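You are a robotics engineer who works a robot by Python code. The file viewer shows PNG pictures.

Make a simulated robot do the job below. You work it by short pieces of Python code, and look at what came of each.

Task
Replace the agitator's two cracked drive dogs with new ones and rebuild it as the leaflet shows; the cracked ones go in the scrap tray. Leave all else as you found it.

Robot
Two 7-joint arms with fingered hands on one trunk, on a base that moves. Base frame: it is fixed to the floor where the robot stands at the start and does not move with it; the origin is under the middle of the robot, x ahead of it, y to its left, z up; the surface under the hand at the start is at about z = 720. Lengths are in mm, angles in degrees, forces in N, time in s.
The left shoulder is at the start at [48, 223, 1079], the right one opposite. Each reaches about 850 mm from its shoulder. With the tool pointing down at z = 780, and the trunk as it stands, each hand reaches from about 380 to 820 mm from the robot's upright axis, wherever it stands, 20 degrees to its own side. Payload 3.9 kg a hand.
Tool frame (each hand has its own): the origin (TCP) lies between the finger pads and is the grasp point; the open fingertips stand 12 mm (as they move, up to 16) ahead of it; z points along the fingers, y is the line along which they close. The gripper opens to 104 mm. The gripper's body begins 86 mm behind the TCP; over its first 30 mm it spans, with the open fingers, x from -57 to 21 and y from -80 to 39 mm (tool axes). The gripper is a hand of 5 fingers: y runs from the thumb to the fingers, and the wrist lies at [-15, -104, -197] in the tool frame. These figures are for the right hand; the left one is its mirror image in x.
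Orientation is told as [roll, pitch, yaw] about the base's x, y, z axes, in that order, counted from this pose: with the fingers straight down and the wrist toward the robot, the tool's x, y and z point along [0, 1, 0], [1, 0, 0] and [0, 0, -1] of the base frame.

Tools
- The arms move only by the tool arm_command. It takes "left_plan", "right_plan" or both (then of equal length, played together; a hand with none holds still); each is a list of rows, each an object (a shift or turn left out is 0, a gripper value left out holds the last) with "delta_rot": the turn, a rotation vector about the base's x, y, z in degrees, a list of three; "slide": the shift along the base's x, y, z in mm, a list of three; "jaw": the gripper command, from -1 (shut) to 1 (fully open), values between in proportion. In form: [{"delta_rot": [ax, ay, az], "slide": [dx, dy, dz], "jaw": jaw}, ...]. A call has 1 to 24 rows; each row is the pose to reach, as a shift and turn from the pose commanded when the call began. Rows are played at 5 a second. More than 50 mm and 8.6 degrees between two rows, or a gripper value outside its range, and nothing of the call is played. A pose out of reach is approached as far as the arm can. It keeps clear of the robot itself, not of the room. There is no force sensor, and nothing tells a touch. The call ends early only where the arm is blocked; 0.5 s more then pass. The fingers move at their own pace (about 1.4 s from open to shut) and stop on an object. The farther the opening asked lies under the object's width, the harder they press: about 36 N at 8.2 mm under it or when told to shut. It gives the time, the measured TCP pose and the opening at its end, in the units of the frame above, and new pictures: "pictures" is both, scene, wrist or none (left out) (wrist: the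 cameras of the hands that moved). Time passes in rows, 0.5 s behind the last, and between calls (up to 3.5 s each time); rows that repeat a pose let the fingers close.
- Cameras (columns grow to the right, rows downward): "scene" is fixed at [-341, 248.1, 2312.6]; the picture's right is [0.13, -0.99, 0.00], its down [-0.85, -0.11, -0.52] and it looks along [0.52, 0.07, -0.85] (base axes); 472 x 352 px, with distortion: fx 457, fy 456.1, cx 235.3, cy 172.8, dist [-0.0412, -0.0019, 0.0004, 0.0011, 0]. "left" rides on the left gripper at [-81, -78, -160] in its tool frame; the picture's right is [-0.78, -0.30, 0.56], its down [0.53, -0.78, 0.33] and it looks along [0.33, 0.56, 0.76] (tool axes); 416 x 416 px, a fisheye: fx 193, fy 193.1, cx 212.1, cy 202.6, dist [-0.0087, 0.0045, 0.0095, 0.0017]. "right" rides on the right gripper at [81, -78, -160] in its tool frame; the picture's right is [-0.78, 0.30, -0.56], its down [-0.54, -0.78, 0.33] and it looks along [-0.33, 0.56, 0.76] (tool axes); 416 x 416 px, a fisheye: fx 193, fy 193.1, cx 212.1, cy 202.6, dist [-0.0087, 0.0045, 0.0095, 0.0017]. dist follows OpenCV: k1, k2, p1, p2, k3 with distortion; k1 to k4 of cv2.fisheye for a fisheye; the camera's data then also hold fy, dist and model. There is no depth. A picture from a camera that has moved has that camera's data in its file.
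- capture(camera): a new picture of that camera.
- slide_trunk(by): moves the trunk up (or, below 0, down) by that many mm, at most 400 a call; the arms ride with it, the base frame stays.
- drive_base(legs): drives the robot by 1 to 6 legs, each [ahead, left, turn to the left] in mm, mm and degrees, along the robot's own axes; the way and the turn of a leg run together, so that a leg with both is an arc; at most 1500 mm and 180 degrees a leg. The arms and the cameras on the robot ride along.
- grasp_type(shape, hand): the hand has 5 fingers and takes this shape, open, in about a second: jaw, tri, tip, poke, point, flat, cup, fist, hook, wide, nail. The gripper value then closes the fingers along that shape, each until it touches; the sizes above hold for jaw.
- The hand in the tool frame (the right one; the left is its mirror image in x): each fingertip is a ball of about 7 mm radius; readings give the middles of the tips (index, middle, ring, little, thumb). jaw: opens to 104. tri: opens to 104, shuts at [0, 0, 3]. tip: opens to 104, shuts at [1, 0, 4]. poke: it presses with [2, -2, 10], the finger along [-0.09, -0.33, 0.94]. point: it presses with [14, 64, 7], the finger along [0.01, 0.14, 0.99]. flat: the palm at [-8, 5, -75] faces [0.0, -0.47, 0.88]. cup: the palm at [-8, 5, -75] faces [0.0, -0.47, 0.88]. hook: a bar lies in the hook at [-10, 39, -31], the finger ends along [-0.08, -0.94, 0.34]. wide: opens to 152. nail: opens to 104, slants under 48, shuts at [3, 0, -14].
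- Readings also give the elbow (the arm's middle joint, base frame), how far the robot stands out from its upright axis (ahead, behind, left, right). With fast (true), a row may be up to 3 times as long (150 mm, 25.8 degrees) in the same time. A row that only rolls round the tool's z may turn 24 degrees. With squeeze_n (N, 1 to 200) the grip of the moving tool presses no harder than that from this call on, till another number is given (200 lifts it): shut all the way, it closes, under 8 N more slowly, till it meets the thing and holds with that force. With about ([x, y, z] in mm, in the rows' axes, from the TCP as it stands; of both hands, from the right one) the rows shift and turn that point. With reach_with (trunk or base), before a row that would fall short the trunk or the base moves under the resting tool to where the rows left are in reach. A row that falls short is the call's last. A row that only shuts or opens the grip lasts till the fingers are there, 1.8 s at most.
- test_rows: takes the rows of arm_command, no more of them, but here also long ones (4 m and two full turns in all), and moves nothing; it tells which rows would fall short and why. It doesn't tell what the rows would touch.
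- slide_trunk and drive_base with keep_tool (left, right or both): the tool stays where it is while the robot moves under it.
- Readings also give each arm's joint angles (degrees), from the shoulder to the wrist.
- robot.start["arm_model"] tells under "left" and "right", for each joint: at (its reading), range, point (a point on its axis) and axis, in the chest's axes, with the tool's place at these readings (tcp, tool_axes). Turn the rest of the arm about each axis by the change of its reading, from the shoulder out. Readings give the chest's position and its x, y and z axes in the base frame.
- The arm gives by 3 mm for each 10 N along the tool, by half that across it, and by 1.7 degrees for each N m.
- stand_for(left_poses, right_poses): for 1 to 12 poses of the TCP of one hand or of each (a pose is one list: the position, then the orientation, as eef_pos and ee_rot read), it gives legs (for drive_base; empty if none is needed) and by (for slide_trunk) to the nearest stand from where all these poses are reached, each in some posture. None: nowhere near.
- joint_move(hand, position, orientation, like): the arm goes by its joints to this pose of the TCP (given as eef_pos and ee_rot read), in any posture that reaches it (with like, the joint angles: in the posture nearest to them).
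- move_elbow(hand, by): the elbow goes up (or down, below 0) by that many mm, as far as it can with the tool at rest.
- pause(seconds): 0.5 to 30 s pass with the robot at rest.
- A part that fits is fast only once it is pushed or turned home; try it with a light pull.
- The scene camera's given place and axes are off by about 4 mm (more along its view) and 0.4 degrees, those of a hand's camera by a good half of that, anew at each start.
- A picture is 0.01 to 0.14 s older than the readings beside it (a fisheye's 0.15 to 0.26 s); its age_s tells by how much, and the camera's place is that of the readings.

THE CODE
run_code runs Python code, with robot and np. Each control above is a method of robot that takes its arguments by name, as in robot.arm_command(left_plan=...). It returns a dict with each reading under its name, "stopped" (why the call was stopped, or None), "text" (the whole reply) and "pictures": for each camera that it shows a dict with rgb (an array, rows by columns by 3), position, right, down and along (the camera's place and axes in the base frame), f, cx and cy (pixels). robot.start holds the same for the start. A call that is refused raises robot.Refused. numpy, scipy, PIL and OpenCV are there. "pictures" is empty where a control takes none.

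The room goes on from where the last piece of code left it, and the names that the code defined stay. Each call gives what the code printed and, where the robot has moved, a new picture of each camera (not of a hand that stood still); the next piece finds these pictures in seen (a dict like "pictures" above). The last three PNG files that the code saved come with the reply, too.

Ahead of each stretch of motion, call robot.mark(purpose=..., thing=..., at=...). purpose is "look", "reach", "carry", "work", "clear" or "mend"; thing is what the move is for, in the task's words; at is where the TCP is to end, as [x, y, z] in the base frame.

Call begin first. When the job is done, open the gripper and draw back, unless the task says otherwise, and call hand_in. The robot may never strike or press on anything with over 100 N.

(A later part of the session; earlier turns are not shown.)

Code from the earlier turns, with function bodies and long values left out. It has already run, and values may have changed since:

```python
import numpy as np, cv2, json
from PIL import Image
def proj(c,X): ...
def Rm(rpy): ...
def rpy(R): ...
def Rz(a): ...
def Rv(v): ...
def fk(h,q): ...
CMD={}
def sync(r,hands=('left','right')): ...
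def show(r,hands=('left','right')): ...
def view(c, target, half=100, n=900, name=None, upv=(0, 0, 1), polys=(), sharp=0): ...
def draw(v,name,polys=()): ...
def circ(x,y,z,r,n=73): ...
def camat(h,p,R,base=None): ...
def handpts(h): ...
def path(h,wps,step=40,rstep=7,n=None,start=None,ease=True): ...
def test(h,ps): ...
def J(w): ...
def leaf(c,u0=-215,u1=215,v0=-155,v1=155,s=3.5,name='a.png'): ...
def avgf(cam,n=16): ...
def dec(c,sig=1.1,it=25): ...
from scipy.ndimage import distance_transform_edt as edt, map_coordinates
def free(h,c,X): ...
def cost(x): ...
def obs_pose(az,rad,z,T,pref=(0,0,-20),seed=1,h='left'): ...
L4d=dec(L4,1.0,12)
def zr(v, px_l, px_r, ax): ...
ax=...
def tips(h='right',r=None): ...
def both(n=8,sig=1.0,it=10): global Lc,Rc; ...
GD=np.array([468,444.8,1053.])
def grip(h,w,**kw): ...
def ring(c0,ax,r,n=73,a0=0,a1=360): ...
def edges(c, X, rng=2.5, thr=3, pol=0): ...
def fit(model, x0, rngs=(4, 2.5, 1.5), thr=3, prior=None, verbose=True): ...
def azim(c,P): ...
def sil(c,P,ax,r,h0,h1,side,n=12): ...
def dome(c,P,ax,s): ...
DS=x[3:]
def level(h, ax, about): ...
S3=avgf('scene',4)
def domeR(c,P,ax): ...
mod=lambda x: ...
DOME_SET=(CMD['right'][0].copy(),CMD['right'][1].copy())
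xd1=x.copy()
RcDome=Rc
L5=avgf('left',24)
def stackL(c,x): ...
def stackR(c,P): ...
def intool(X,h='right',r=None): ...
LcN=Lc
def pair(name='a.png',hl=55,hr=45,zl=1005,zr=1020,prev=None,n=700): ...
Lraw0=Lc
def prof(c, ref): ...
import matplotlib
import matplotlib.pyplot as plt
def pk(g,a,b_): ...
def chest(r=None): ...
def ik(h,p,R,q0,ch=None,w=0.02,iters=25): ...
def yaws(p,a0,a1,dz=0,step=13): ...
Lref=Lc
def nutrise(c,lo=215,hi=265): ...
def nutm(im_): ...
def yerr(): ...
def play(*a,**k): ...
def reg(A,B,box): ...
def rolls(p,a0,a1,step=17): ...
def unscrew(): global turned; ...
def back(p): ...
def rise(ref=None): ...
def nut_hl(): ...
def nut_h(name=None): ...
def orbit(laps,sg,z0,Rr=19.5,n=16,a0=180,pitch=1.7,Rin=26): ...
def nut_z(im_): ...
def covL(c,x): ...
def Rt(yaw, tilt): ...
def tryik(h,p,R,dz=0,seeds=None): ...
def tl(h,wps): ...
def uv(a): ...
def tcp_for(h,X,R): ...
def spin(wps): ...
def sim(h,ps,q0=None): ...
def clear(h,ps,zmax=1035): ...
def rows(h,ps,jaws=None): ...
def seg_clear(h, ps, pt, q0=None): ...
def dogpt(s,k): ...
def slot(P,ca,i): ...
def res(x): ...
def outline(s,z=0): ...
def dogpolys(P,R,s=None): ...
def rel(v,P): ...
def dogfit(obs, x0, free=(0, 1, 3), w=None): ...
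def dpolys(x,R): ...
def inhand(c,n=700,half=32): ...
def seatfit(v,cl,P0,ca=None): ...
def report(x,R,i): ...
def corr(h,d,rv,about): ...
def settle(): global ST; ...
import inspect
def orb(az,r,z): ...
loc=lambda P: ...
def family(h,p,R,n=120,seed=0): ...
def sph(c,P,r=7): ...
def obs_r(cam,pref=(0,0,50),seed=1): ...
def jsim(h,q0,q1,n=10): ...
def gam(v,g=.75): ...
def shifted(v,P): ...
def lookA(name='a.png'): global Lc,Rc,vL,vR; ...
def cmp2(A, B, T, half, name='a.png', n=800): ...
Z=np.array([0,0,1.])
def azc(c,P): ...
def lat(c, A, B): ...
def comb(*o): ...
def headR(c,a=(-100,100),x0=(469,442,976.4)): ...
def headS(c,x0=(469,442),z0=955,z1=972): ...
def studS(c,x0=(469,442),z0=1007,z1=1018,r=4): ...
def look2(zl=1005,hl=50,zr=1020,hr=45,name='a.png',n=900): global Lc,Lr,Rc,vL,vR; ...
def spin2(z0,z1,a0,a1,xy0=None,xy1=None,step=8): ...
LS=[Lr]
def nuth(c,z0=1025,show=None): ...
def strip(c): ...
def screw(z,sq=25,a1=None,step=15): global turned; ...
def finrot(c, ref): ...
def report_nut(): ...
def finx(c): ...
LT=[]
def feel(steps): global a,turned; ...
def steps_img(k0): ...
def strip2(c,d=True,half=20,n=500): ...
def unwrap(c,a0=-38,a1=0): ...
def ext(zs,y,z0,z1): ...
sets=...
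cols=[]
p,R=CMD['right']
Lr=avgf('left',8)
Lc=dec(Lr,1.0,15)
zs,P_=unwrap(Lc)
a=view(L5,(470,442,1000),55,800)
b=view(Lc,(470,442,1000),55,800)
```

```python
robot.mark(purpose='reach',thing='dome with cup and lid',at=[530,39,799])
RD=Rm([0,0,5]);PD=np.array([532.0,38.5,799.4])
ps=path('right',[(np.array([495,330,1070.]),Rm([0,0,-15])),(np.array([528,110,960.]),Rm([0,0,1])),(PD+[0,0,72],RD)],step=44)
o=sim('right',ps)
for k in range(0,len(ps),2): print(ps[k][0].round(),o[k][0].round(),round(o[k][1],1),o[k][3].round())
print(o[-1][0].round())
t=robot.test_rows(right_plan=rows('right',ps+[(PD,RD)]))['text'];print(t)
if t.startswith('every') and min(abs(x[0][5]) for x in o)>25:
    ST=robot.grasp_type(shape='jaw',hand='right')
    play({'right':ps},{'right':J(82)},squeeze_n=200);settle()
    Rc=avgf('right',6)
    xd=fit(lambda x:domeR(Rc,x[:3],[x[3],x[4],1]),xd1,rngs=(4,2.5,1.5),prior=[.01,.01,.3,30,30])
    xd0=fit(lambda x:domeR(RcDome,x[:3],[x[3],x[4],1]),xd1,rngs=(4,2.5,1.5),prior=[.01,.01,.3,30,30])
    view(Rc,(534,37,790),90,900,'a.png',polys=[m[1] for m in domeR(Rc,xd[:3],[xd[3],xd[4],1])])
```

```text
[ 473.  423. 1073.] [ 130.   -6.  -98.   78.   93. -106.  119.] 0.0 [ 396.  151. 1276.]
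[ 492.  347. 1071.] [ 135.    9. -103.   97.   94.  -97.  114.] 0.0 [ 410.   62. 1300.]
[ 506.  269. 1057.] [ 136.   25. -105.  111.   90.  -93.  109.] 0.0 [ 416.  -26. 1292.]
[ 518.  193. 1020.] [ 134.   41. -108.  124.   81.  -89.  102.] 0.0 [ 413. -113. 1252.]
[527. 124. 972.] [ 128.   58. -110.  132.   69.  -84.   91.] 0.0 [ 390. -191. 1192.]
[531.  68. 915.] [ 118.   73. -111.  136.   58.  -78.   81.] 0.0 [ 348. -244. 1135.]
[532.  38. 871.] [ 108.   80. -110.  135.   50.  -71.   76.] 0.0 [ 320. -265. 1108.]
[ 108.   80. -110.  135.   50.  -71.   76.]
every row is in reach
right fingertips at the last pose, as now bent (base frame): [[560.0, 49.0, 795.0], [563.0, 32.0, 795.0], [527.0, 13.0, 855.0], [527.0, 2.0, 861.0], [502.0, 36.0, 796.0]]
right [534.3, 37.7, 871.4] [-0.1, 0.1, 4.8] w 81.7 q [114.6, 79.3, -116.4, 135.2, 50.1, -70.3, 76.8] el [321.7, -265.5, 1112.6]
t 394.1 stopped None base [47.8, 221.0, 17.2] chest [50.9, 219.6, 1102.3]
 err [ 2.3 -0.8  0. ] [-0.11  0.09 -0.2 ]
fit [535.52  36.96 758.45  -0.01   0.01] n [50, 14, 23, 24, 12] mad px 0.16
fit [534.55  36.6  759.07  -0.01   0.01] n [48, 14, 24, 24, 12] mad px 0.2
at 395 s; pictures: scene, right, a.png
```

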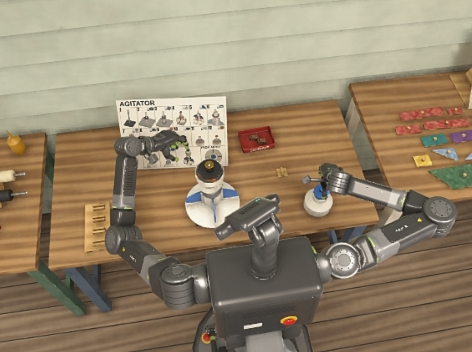

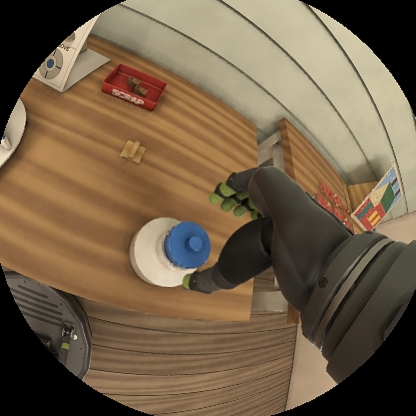

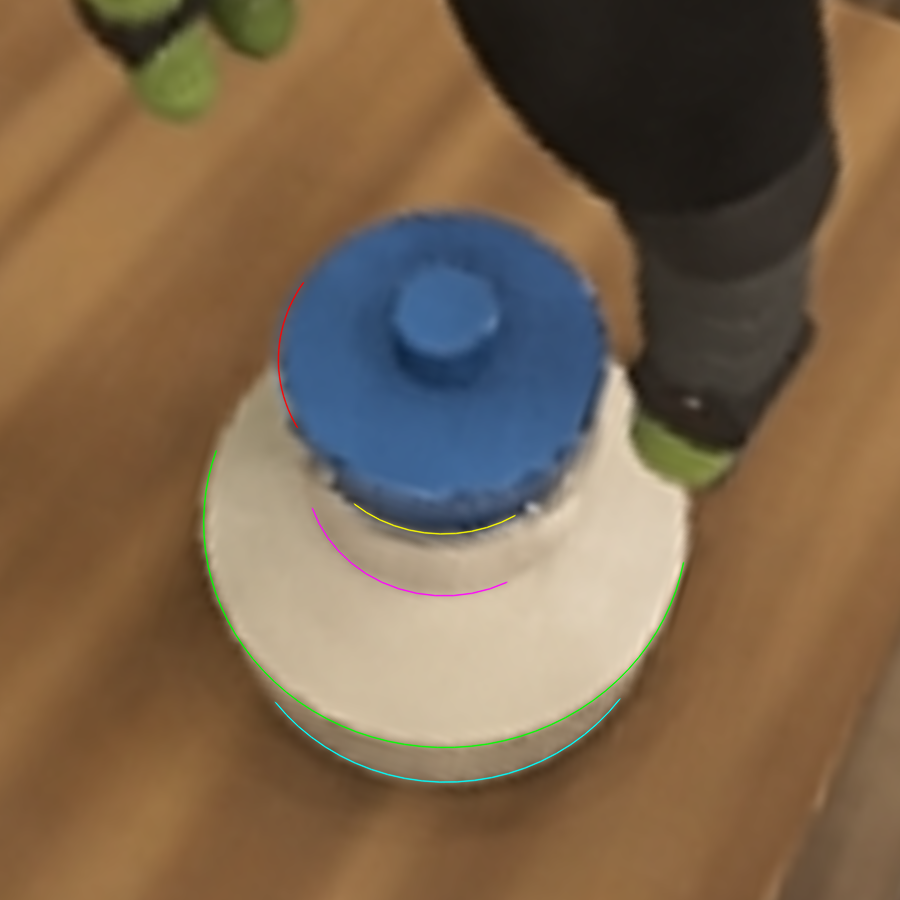

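```python
PD=np.array([530.8,36.6,799.8])
play({'right':path('right',[(PD+[0,0,45],RD),(PD,RD)],step=14)})
grip('right',47,squeeze_n=30)
print(ST['right_fingertips'])
Rc=avgf('right',6);RDg=Rc
xd=fit(lambda x:domeR(Rc,x[:3],[x[3],x[4],1]),xd1,rngs=(4,2.5,1.5),prior=[.01,.01,.3,3,3])
view(Rc,(534,37,790),90,900,'a.png',polys=[m[1] for m in domeR(Rc,xd[:3],[xd[3],xd[4],1])])
```

```text
right [529.9, 36.3, 798.7] [-0.1, 0.1, 4.8] w 81.6 q [103.1, 77.0, -120.6, 132.4, 35.2, -63.5, 85.5] el [332.8, -257.5, 1093.6]
t 396.2 stopped None base [47.8, 221.0, 17.2] chest [50.0, 218.8, 1101.2]
 err [-0.9 -0.3 -1.1] [-0.11  0.09 -0.2 ]
right [530.1, 36.3, 798.6] [-0.1, 0.0, 4.8] w 46.8 q [103.1, 77.0, -120.6, 132.4, 35.1, -63.5, 85.5] el [332.8, -257.5, 1093.6]
t 397.6 stopped None base [47.8, 221.0, 17.2] chest [50.1, 218.8, 1101.2]
 err [-0.7 -0.3 -1.2] [-0.1  -0.01 -0.2 ]
[[5.3, 35.3, 4.4], [-11.3, 33.4, 3.8], [-26.5, 28.0, -0.1], [-41.8, 30.2, -12.3], [0.3, -31.3, 3.3]]
fit [537.4   35.51 757.71  -0.     0.01] n [49, 14, 24, 24, 11] mad px 0.19
at 398 s; pictures: scene, right, a.png
```

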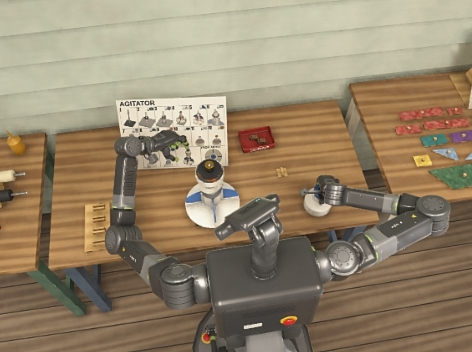

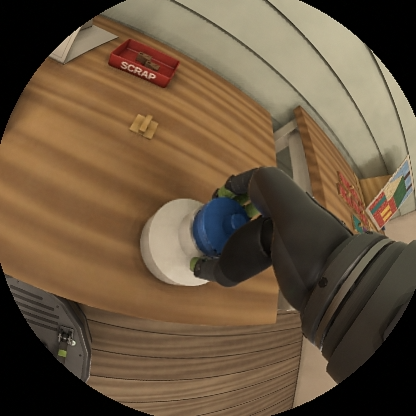

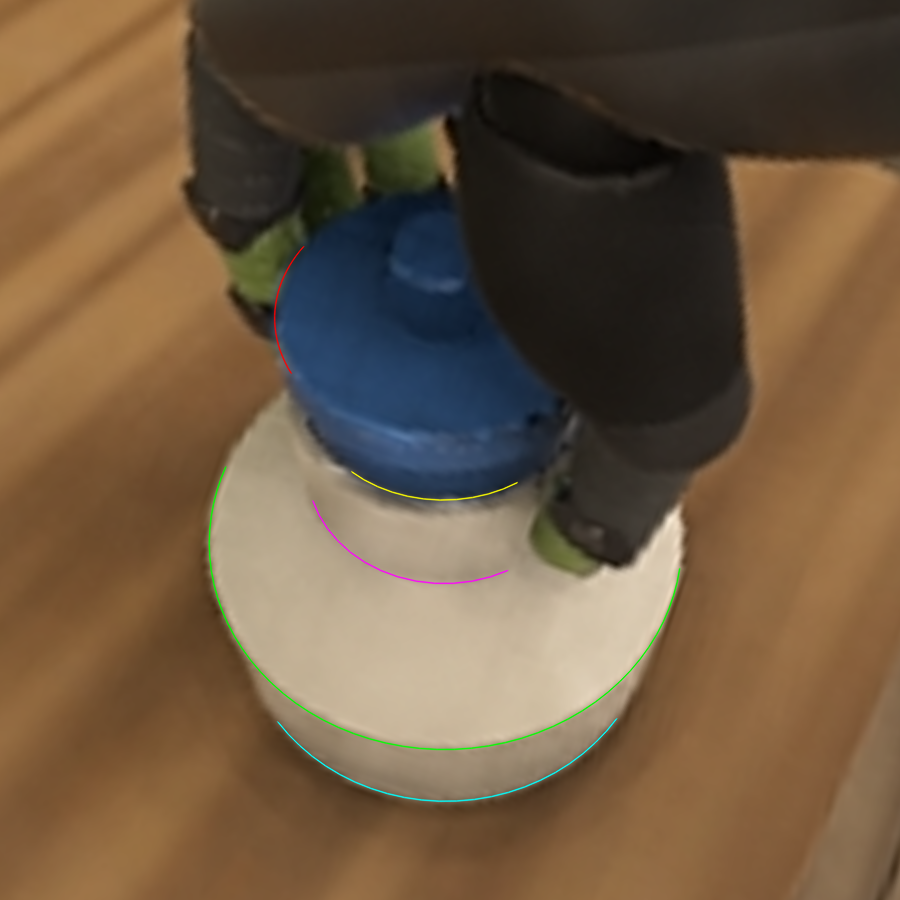

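```python
robot.mark(purpose='carry',thing='dome with cup and lid onto the agitator',at=[467,442,1053])
p,R=CMD['right']
play({'right':[(p+[0,0,d],R) for d in (2,7,15,25)]});settle()
print(ST['right_fingertips'])
Rc=avgf('right',6);RDu=Rc
xd=fit(lambda x:domeR(Rc,x[:3],[x[3],x[4],1]),xd+[0,0,25,0,0],rngs=(4,2.5,1.5),prior=[.01,.01,.3,3,3]);print(np.degrees(xd[3:]),intool(xd[:3]))
view(Rc,(534,37,815),90,900,'a.png',polys=[m[1] for m in domeR(Rc,xd[:3],[xd[3],xd[4],1])])
```

```text
right [529.6, 36.6, 825.1] [-0.1, 0.1, 4.8] w 49.6 q [106.1, 78.4, -117.9, 134.2, 40.4, -66.2, 81.9] el [328.8, -262.2, 1103.7]
t 398.9 stopped None base [47.8, 221.0, 17.2] chest [50.2, 218.8, 1101.2]
 err [-1.2  0.   0.3] [-0.11  0.09 -0.2 ]
[[5.6, 34.1, 4.3], [-10.5, 33.2, 4.2], [-26.8, 26.3, 0.0], [-41.5, 27.4, -12.4], [1.3, -33.3, 2.9]]
fit [533.94  36.97 783.9   -0.    -0.  ] n [48, 14, 24, 24, 10] mad px 0.19
[-0.16 -0.16] [ 0.28  4.44 41.19]
at 399 s; pictures: scene, right, a.png
```

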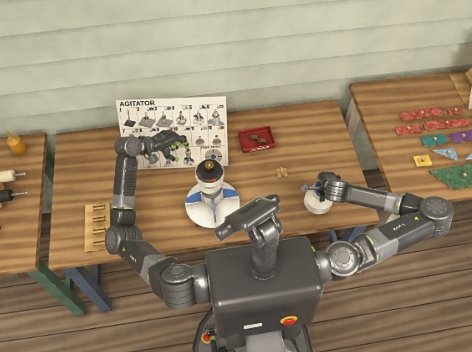

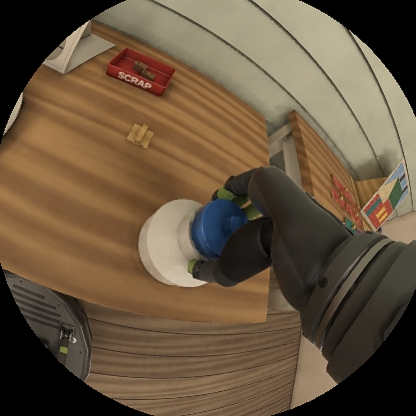

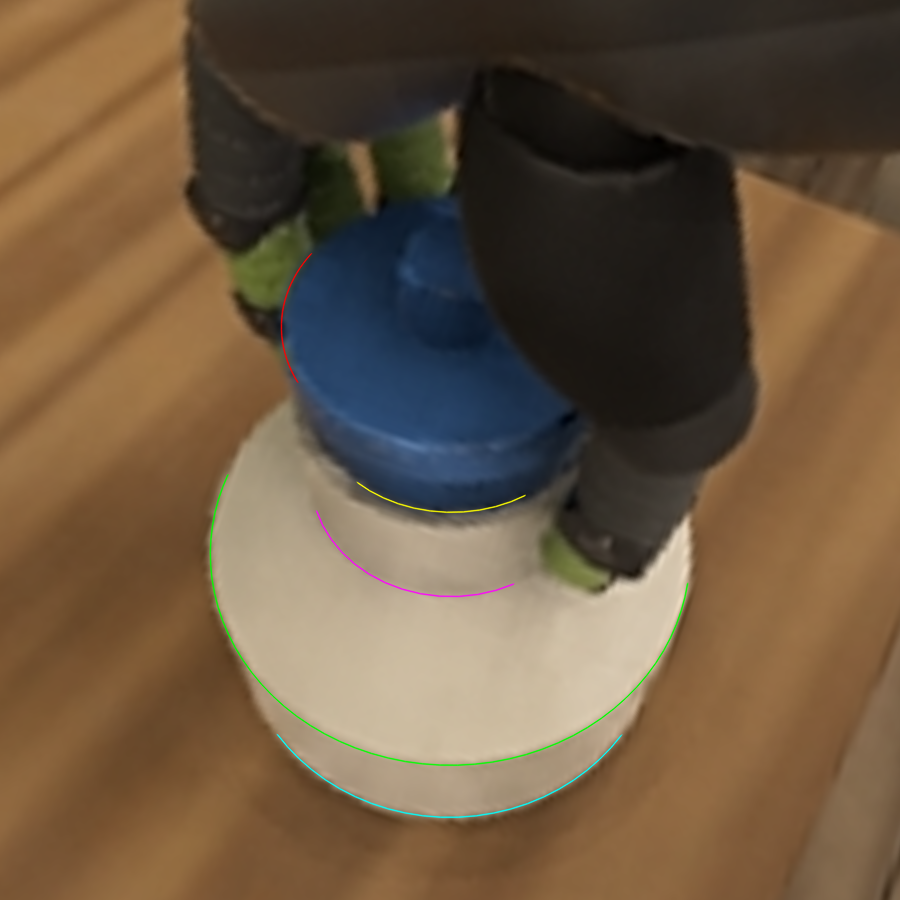

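```python
R40=Rm([0,0,40]);DX=np.array([464.9,440.8])
p,R=CMD['right']
ps=path('right',[(np.array([528,70,935.]),Rm([0,0,9])),(np.array([505,220,1085.]),Rm([0,0,24])),(np.array([478,360,1128.]),Rm([0,0,36])),(np.r_[DX+[1,-6],1126.],R40),(np.r_[DX,1112.],R40)],step=36)
o=sim('right',ps)
for k in list(range(0,len(ps),2))+[-1]: print(ps[k][0].round(),o[k][0].round(),round(o[k][1],1),o[k][3].round())
t=robot.test_rows(right_plan=rows('right',ps))['text'];print(t.split('\n')[0],len(ps))
if t.startswith('every'):
    play({'right':ps});settle();print(ST['right_fingertips'])
    look2(zl=1030,hl=85,zr=1050,hr=90)
```

```text
[531.  38. 836.] [ 105.   79. -114.  135.   43.  -67.   80.] 0.0 [ 327. -264. 1100.]
[529.  55. 898.] [ 109.   78. -104.  136.   55.  -74.   74.] 0.0 [ 331. -261. 1110.]
[527.  80. 954.] [114.  73. -96. 135.  66. -80.  70.] 0.0 [ 350. -246. 1128.]
[ 521.  120. 1007.] [119.  65. -91. 131.  75. -85.  69.] 0.0 [ 379. -217. 1155.]
[ 513.  170. 1053.] [123.  55. -88. 126.  82. -87.  69.] 0.0 [ 405. -176. 1189.]
[ 504.  224. 1087.] [126.  45. -87. 119.  86. -87.  68.] 0.0 [ 423. -129. 1219.]
[ 493.  282. 1112.] [128.  35. -86. 111.  89. -86.  66.] 0.0 [ 433.  -78. 1244.]
[ 481.  346. 1127.] [128.  24. -85. 103.  90. -84.  64.] 0.0 [ 437.  -21. 1261.]
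[ 469.  415. 1127.] [128.  13. -86.  93.  89. -81.  62.] 0.0 [ 434.   43. 1266.]
[ 465.  441. 1112.] [126.   9. -87.  90.  87. -79.  62.] 0.0 [ 434.   66. 1261.]
[ 465.  441. 1112.] [126.   9. -87.  90.  87. -79.  62.] 0.0 [ 434.   66. 1261.]
every row is in reach 19
right [465.3, 440.2, 1113.6] [0.1, 0.4, 39.9] w 49.5 q [129.8, 10.3, -90.7, 91.0, 91.1, -75.8, 61.9] el [424.6, 58.4, 1279.3]
t 404.5 stopped None base [47.8, 221.0, 17.2] chest [49.5, 221.5, 1101.0]
 err [ 0.4 -0.6  1.6] [-0.18  0.37 -0.1 ]
[[5.6, 32.9, 4.4], [-10.5, 33.2, 4.2], [-26.8, 26.3, 0.0], [-41.5, 27.4, -12.4], [0.9, -34.3, 2.5]]
at 405 s; pictures: scene, right, a.png
```

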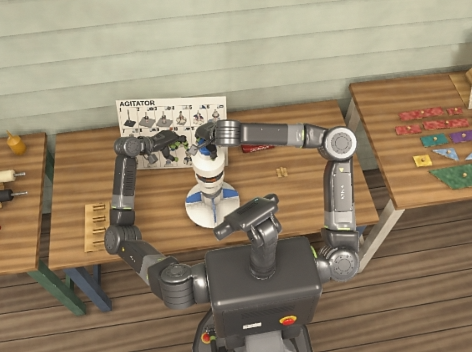

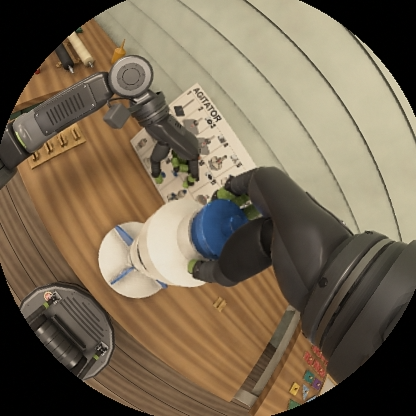

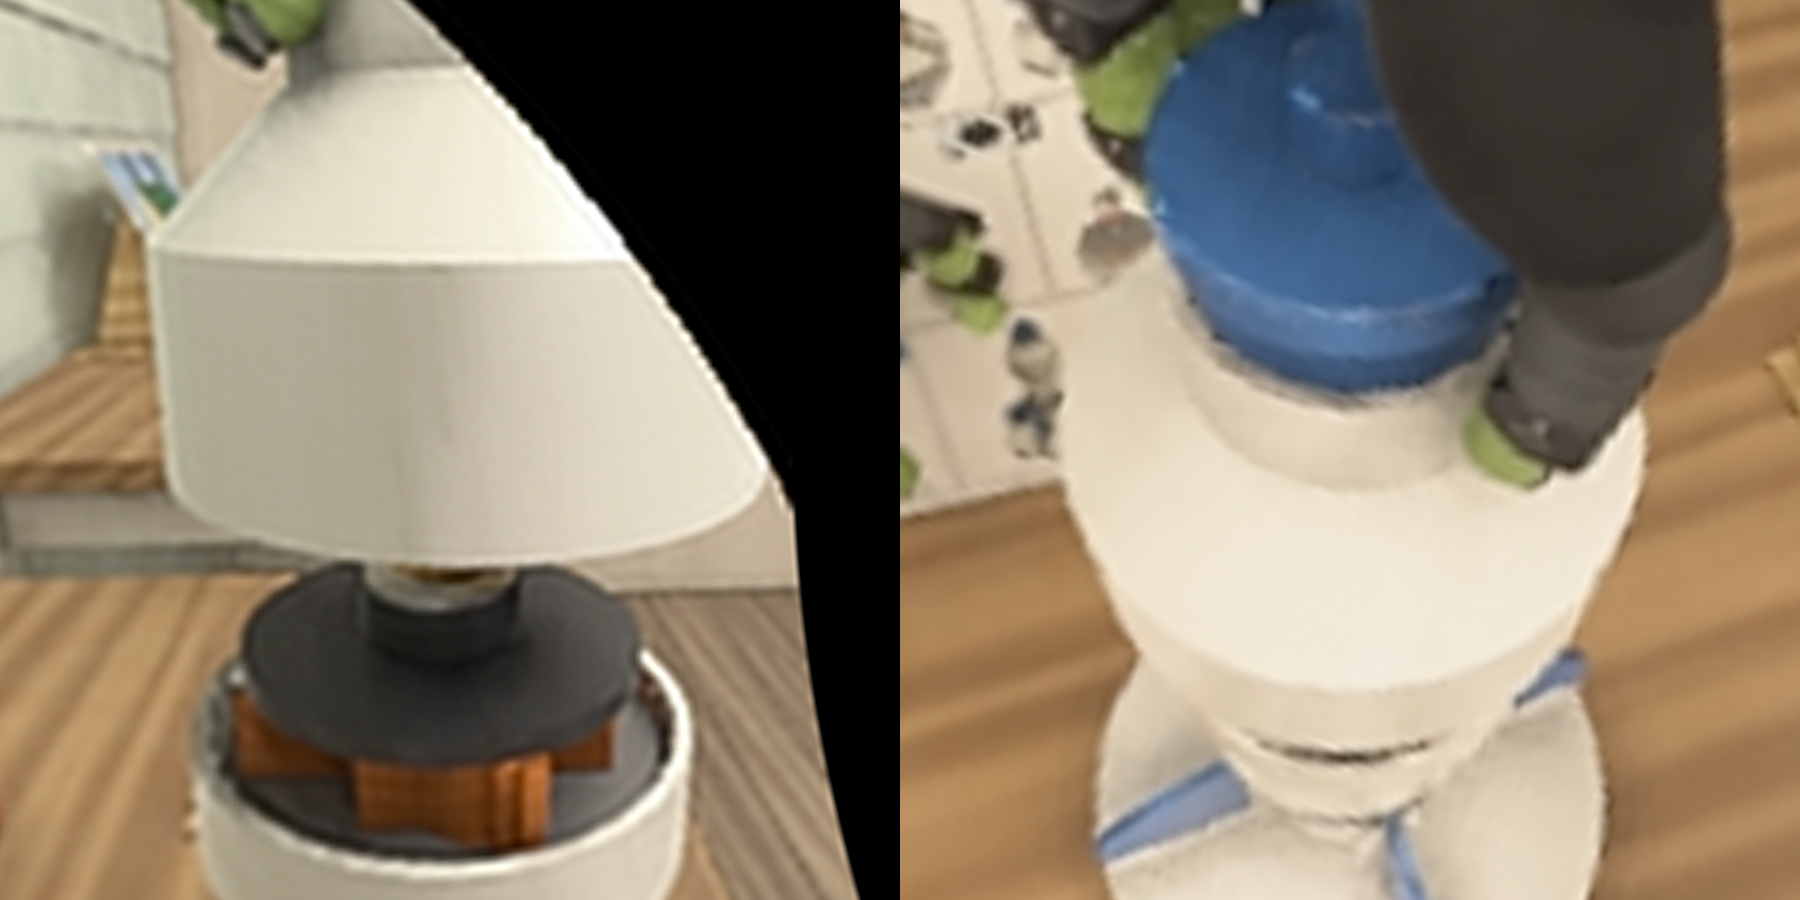

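```python
P=np.array(ST['right_eef_pos'])
xr=fit(lambda x:domeR(Rc,x[:3],[x[3],x[4],1]),np.r_[P+R40@[0.3,4.4,41.2],0,0],rngs=(4,2.5,1.5),prior=[.01,.01,.3,3,3]);print(np.degrees(xr[3:]),intool(xr[:3]))
def domeL2(c,x):
    M=dome(c,x[:3],[x[3],x[4],1],DS);a=azim(c,x[:3]);ax=np.array([x[3],x[4],1]);ax/=np.linalg.norm(ax)
    return [(c,ring(x[:3],ax,DS[1],30,a-62,a+20)),(c,ring(x[:3]+DS[3]*ax,ax,DS[1],40,a-68,a+68)),M[5],(c,ring(x[:3]+DS[2]*ax,ax,DS[0],10,a-45,a))]
xl_=fit(lambda x:domeL2(Lr,x),[467,442,P[2]-42,0,0],rngs=(5,3,1.5),prior=[.01,.01,.01,3,3]);print(np.degrees(xl_[3:]))
hL=headS(Lr,(471,442));cv_=nuth(Lr);print(cv_)
azr=azc(Rc,P);hR=fit(lambda x:[(Rc,ring(x[:3],Z,47.2,30,azr-28,azr+28))],[472,442,976.4],rngs=(3,2,1.5),prior=[.01,.01,.5])
fR=fit(lambda x:[(Rc,ring(x[:3],Z,x[3],80,azr-100,azr+100))],[472,442,738,100],rngs=(6,4,2,1.5),prior=[.01,.01,.1,.01])
A_=draw(view(Lc,(470,442,1030),85,900),None,[m[1] for m in domeL2(Lr,xl_)]);B_=draw(view(Rc,(469,442,1000),100,900),None,[m[1] for m in domeR(Rc,xr[:3],[xr[3],xr[4],1])]+[ring(hR[:3],Z,47.2,30,azr-28,azr+28),ring(fR[:3],Z,fR[3])])
Image.fromarray(np.hstack([A_,B_])).save('a.png')
bot=lambda x:x[:3]+DS[3]*np.array([x[3],x[4],1])
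comb(lat(Lr,bot(xl_),hL),lat(Rc,bot(xr),hR));print(lat(Rc,bot(xr),fR))
```

```text
fit [ 466.78  441.86 1070.74    0.     -0.01] n [47, 14, 19, 22, 12] mad px 0.24
[ 0.23 -0.41] [ 0.02  2.3  42.35]
fit [ 466.69  444.33 1070.94    0.01    0.01] n [30, 38, 12, 10] mad px 0.12
[0.58 0.31]
fit [471.97 442.16  50.52] n [13, 14] mad px 0.1
[471.13 443.76 988.94]
fit [472.93 446.5  976.43] n [26] mad px 0.48
fit [472.22 441.71 738.01 106.51] n [80] mad px 0.1
lat [np.float64(5.04), np.float64(4.6)] offset xy [-4.1  -4.44]
(np.float64(0.020824332089744126), array([-0.08, -1.  ]))
at 405 s; pictures: a.png
```

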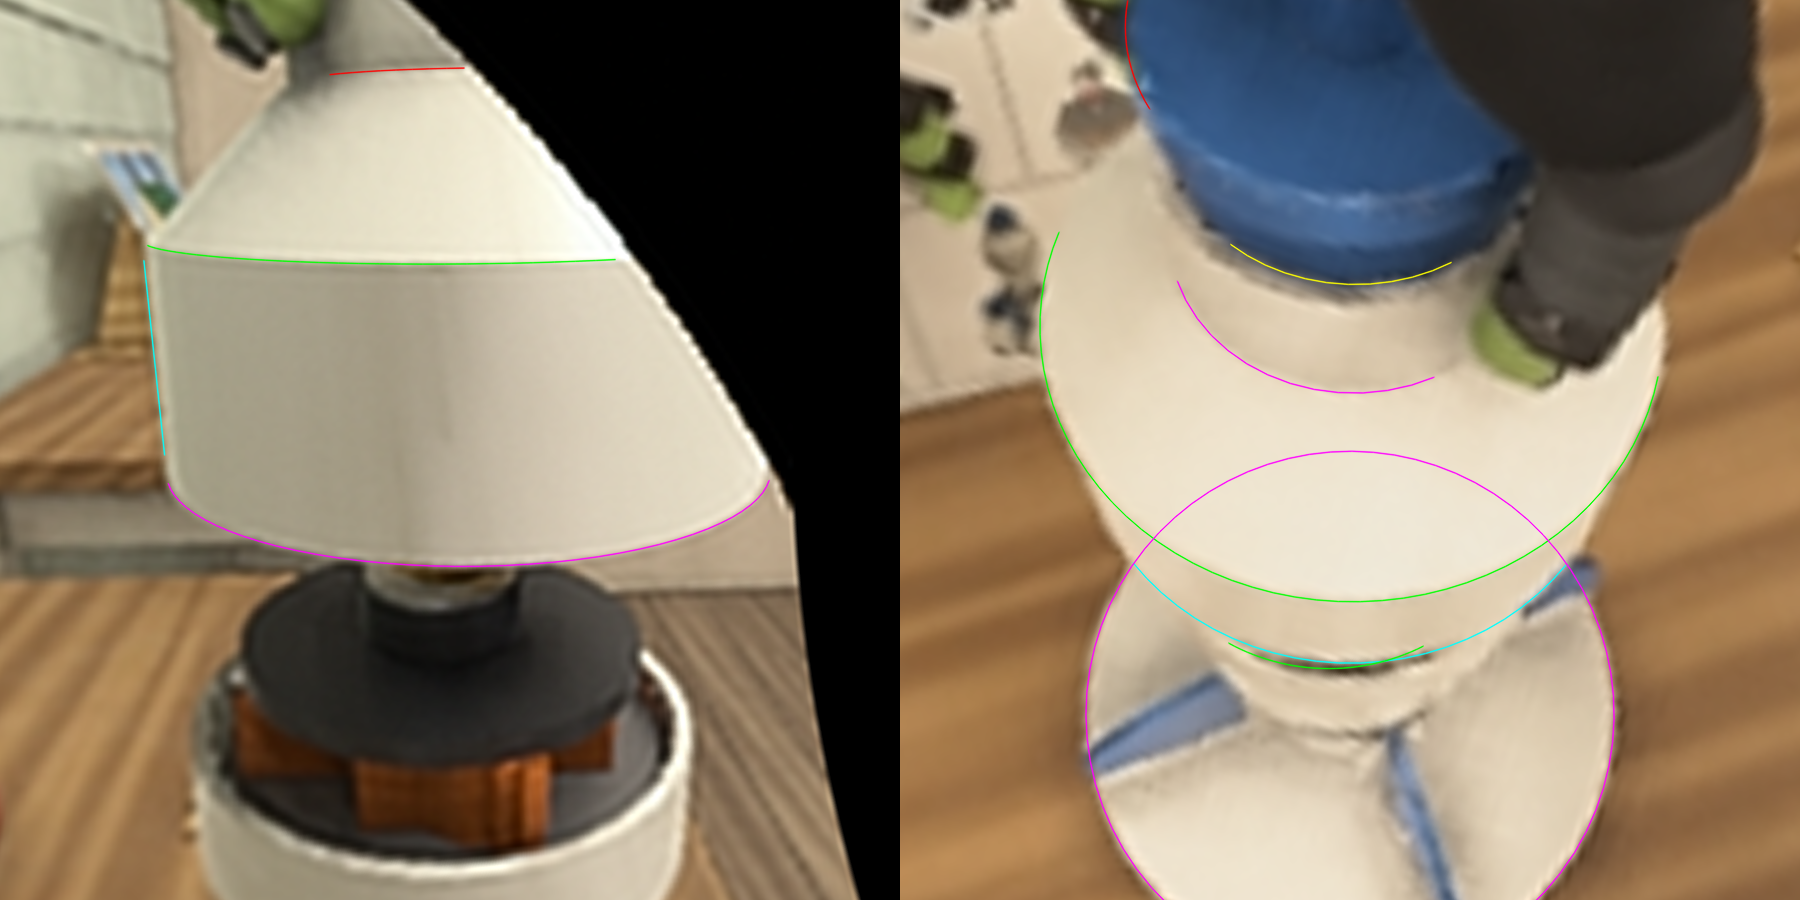

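```python
DX=CMD['right'][0][:2]+[4.8,-0.2]
play({'right':path('right',[(np.r_[DX,1098.],R40),(np.r_[DX,1065.],R40)],step=9)});settle()
look2(zl=1010,hl=85,zr=1020,hr=90,name='b.png')
def measure(dz=None):
    global xr,xl_,hL,fR
    P=np.array(ST['right_eef_pos'])
    xr=fit(lambda x:domeR(Rc,x[:3],[x[3],x[4],1]),np.r_[P+R40@[0.,2.5,42.2],0,0],rngs=(3,2,1.5),prior=[.01,.01,.3,3,3]);print(np.degrees(xr[3:]),intool(xr[:3]))
    xl_=fit(lambda x:dome(Lr,x[:3],[x[3],x[4],1],DS),[471.5,444,P[2]-42.5,0,0],rngs=(3,2,1.5),prior=[.01,.01,.01,3,3]);print(np.degrees(xl_[3:]))
    hL=headS(Lr,(471.8,442.3),950,966)
    azr=azc(Rc,P);fR=fit(lambda x:[(Rc,ring(x[:3],Z,x[3],80,azr-100,azr+100))],[472,442,738,106.5],rngs=(3,2,1.5),prior=[.01,.01,.1,.01])
    print('bottom',bot(xl_));return comb(lat(Lr,bot(xl_),hL),lat(Rc,bot(xr),fR))
measure()
x4=fit(lambda x:dome(L4d,x[:3],[x[3],x[4],1],DS),[470,442,1013,0,0],rngs=(3,2,1.5),prior=[.01,.01,.01,3,3]);h4=headS(L4d,(470,442),950,966);print('ref',bot(x4),lat(L4d,bot(x4),h4))
A_=draw(view(Lc,(470,442,1010),85,900),None,[m[1] for m in dome(Lr,xl_[:3],[xl_[3],xl_[4],1],DS)]);B_=draw(view(L4d,(470,442,1010),85,900),None,[m[1] for m in dome(L4d,x4[:3],[x4[3],x4[4],1],DS)])
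Image.fromarray(np.hstack([A_,B_])).save('a.png')
```

```text
right [470.8, 440.1, 1064.7] [0.1, 0.4, 39.9] w 49.2 q [126.5, 11.1, -94.4, 95.5, 86.4, -71.8, 66.0] el [436.6, 57.8, 1262.0]
t 406.9 stopped None base [47.8, 221.0, 17.2] chest [50.9, 220.2, 1101.5]
 err [ 1.1 -0.5 -0.3] [-0.18  0.37 -0.1 ]
fit [ 472.9   442.26 1022.93    0.     -0.  ] n [47, 14, 14, 23, 10] mad px 0.2
[ 0.06 -0.07] [ 0.03  3.38 41.64]
fit [ 473.42  442.32 1022.05    0.01   -0.01] n [28, 16, 26, 16, 12, 12] mad px 0.15
[ 0.53 -0.79]
fit [471.87 442.5   50.45] n [14, 14] mad px 0.09
fit [472.75 443.12 738.   107.16] n [80] mad px 0.09
bottom [473.06 442.86 982.78]
lat [np.float64(-1.24), np.float64(0.8)] offset xy [ 1.5  -0.92]
fit [ 469.16  441.94 1013.09    0.01    0.  ] n [28, 16, 26, 16, 12, 12] mad px 0.11
fit [469.   441.9   50.15] n [12, 11] mad px 0.22
ref [468.86 441.87 973.82] (np.float64(0.1369982708131561), array([-0.97, -0.25]))
at 407 s; pictures: scene, right, b.png, a.png
```

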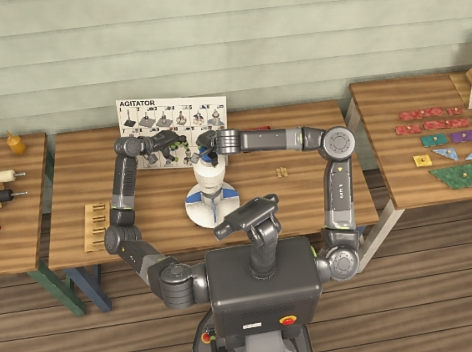

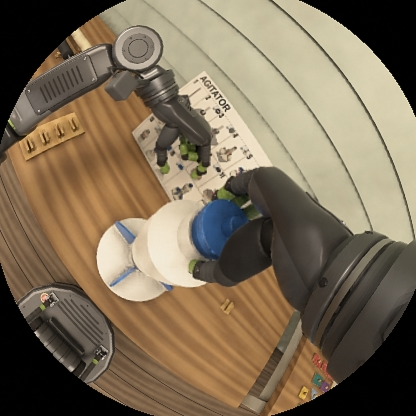

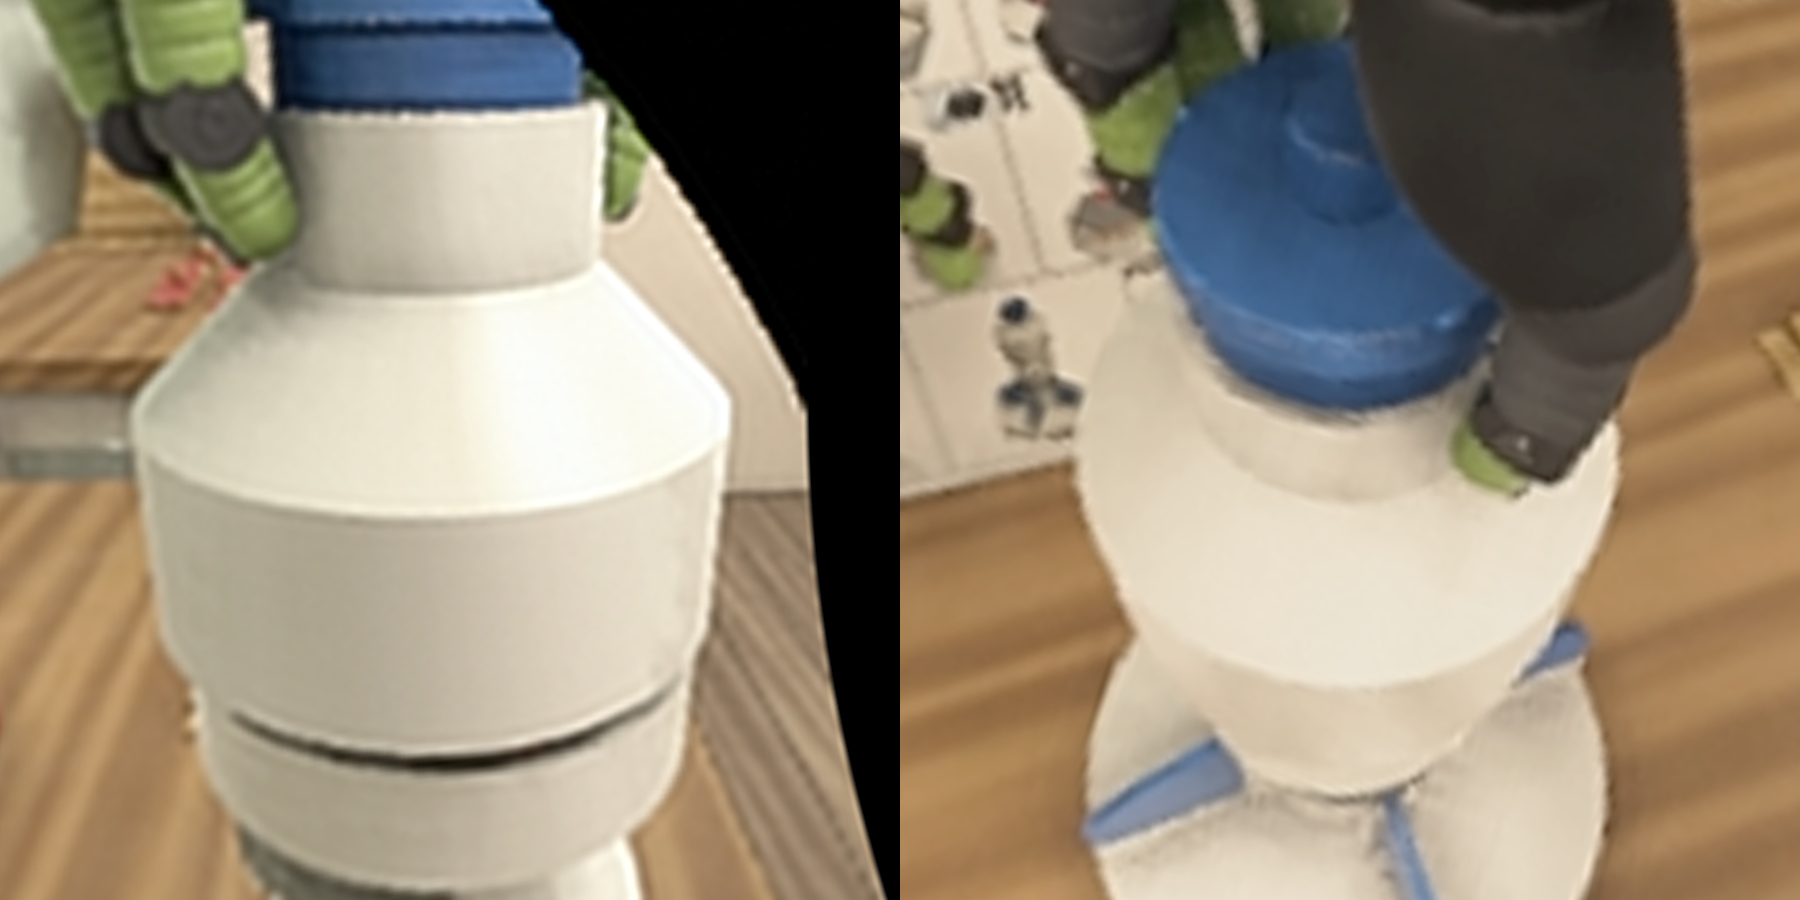

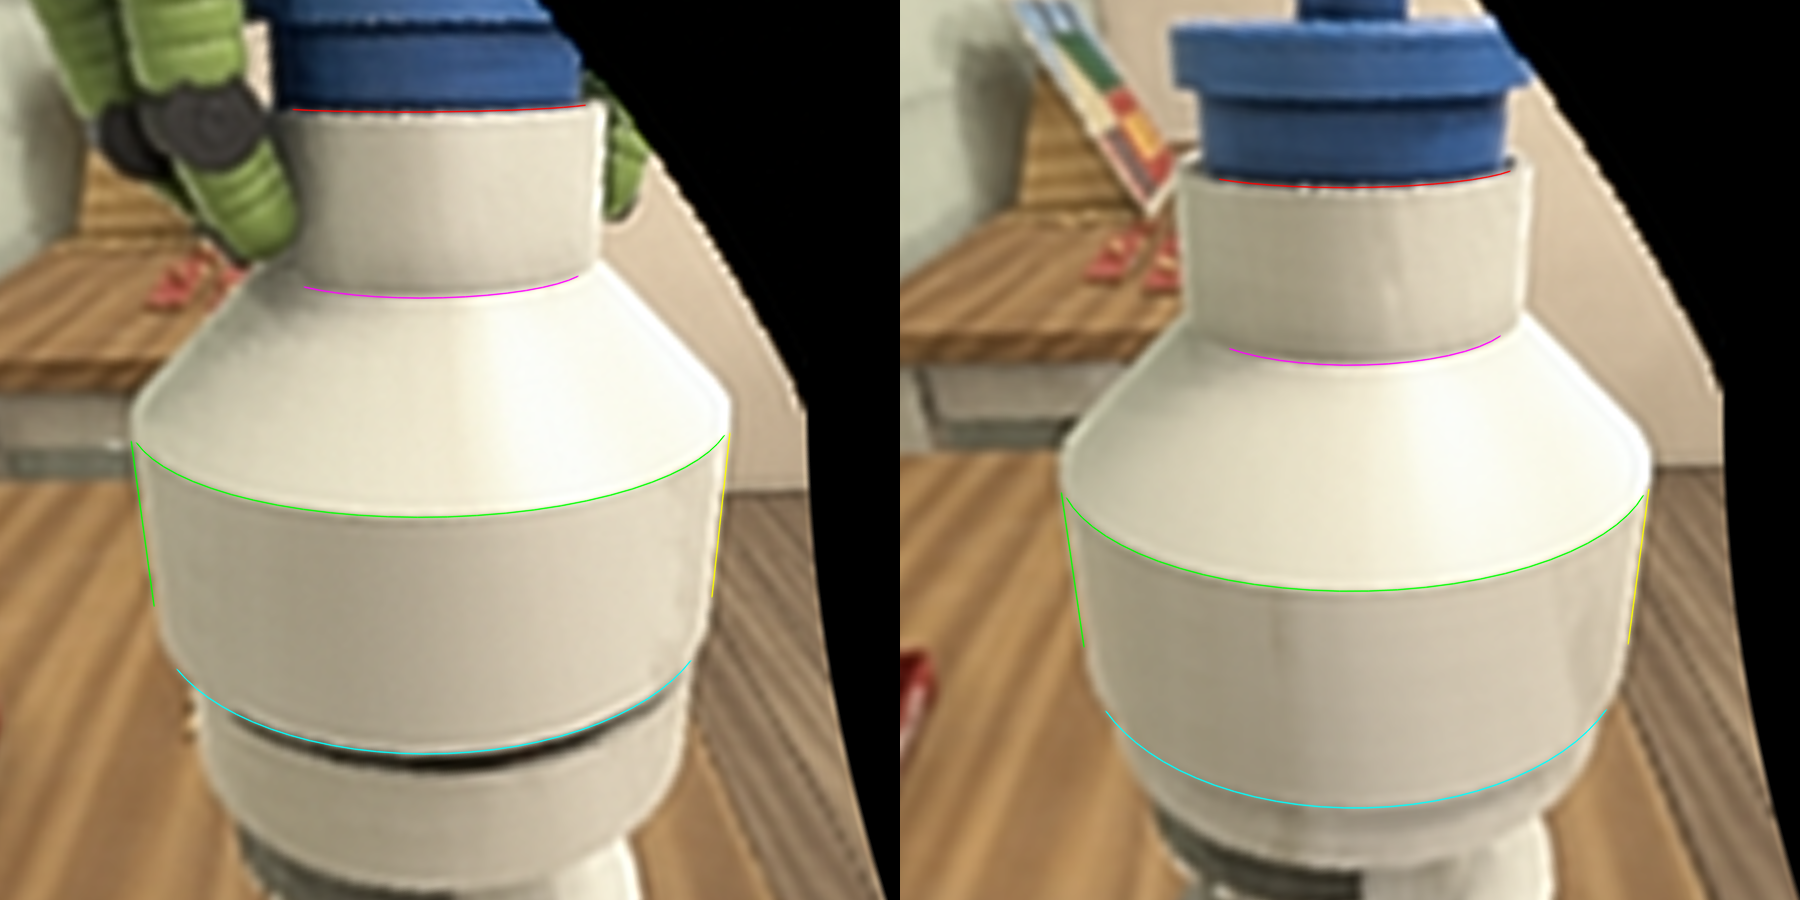

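```python
DX=CMD['right'][0][:2]+[-1.4,0.3]
play({'right':[(np.r_[DX,z],R40) for z in (1064.3,1063,1061.5,1060,1058.5,1057,1055.8,1054.8)]});settle()
look2(zl=1010,hl=85,zr=1020,hr=90,name='b.png');print(ST['right_fingertips'])
measure()
A_=draw(view(Lc,(470,442,1010),85,900),None,[]);B_=draw(view(L4d,(470,442,1010),85,900),None,[])
Image.fromarray(np.hstack([A_,B_])).save('a.png')
```

```text
right [469.3, 441.2, 1053.2] [0.1, 0.4, 39.9] w 49.2 q [125.7, 11.0, -94.9, 96.5, 85.2, -71.2, 67.2] el [437.3, 59.1, 1253.9]
t 409.3 stopped None base [47.8, 221.0, 17.2] chest [50.9, 220.2, 1101.5]
 err [ 1.   0.3 -1.6] [-0.18  0.37 -0.1 ]
[[5.6, 32.9, 4.4], [-10.5, 33.2, 4.2], [-26.8, 26.3, 0.0], [-41.5, 27.4, -12.4], [-0.1, -33.1, 2.3]]
fit [ 471.27  442.27 1012.28    0.01    0.  ] n [47, 13, 20, 23, 10] mad px 0.28
[0.52 0.09] [-0.65  2.5  40.9 ]
fit [ 472.11  442.76 1011.53    0.01   -0.01] n [28, 16, 27, 16, 12, 12] mad px 0.1
[ 0.53 -0.84]
fit [472.27 442.6   50.97] n [12, 10] mad px 0.45
fit [472.94 441.75 738.   107.25] n [80] mad px 0.1
bottom [471.75 443.33 972.26]
lat [np.float64(0.33), np.float64(-0.29)] offset xy [-0.42  0.33]
at 410 s; pictures: scene, right, b.png, a.png
```

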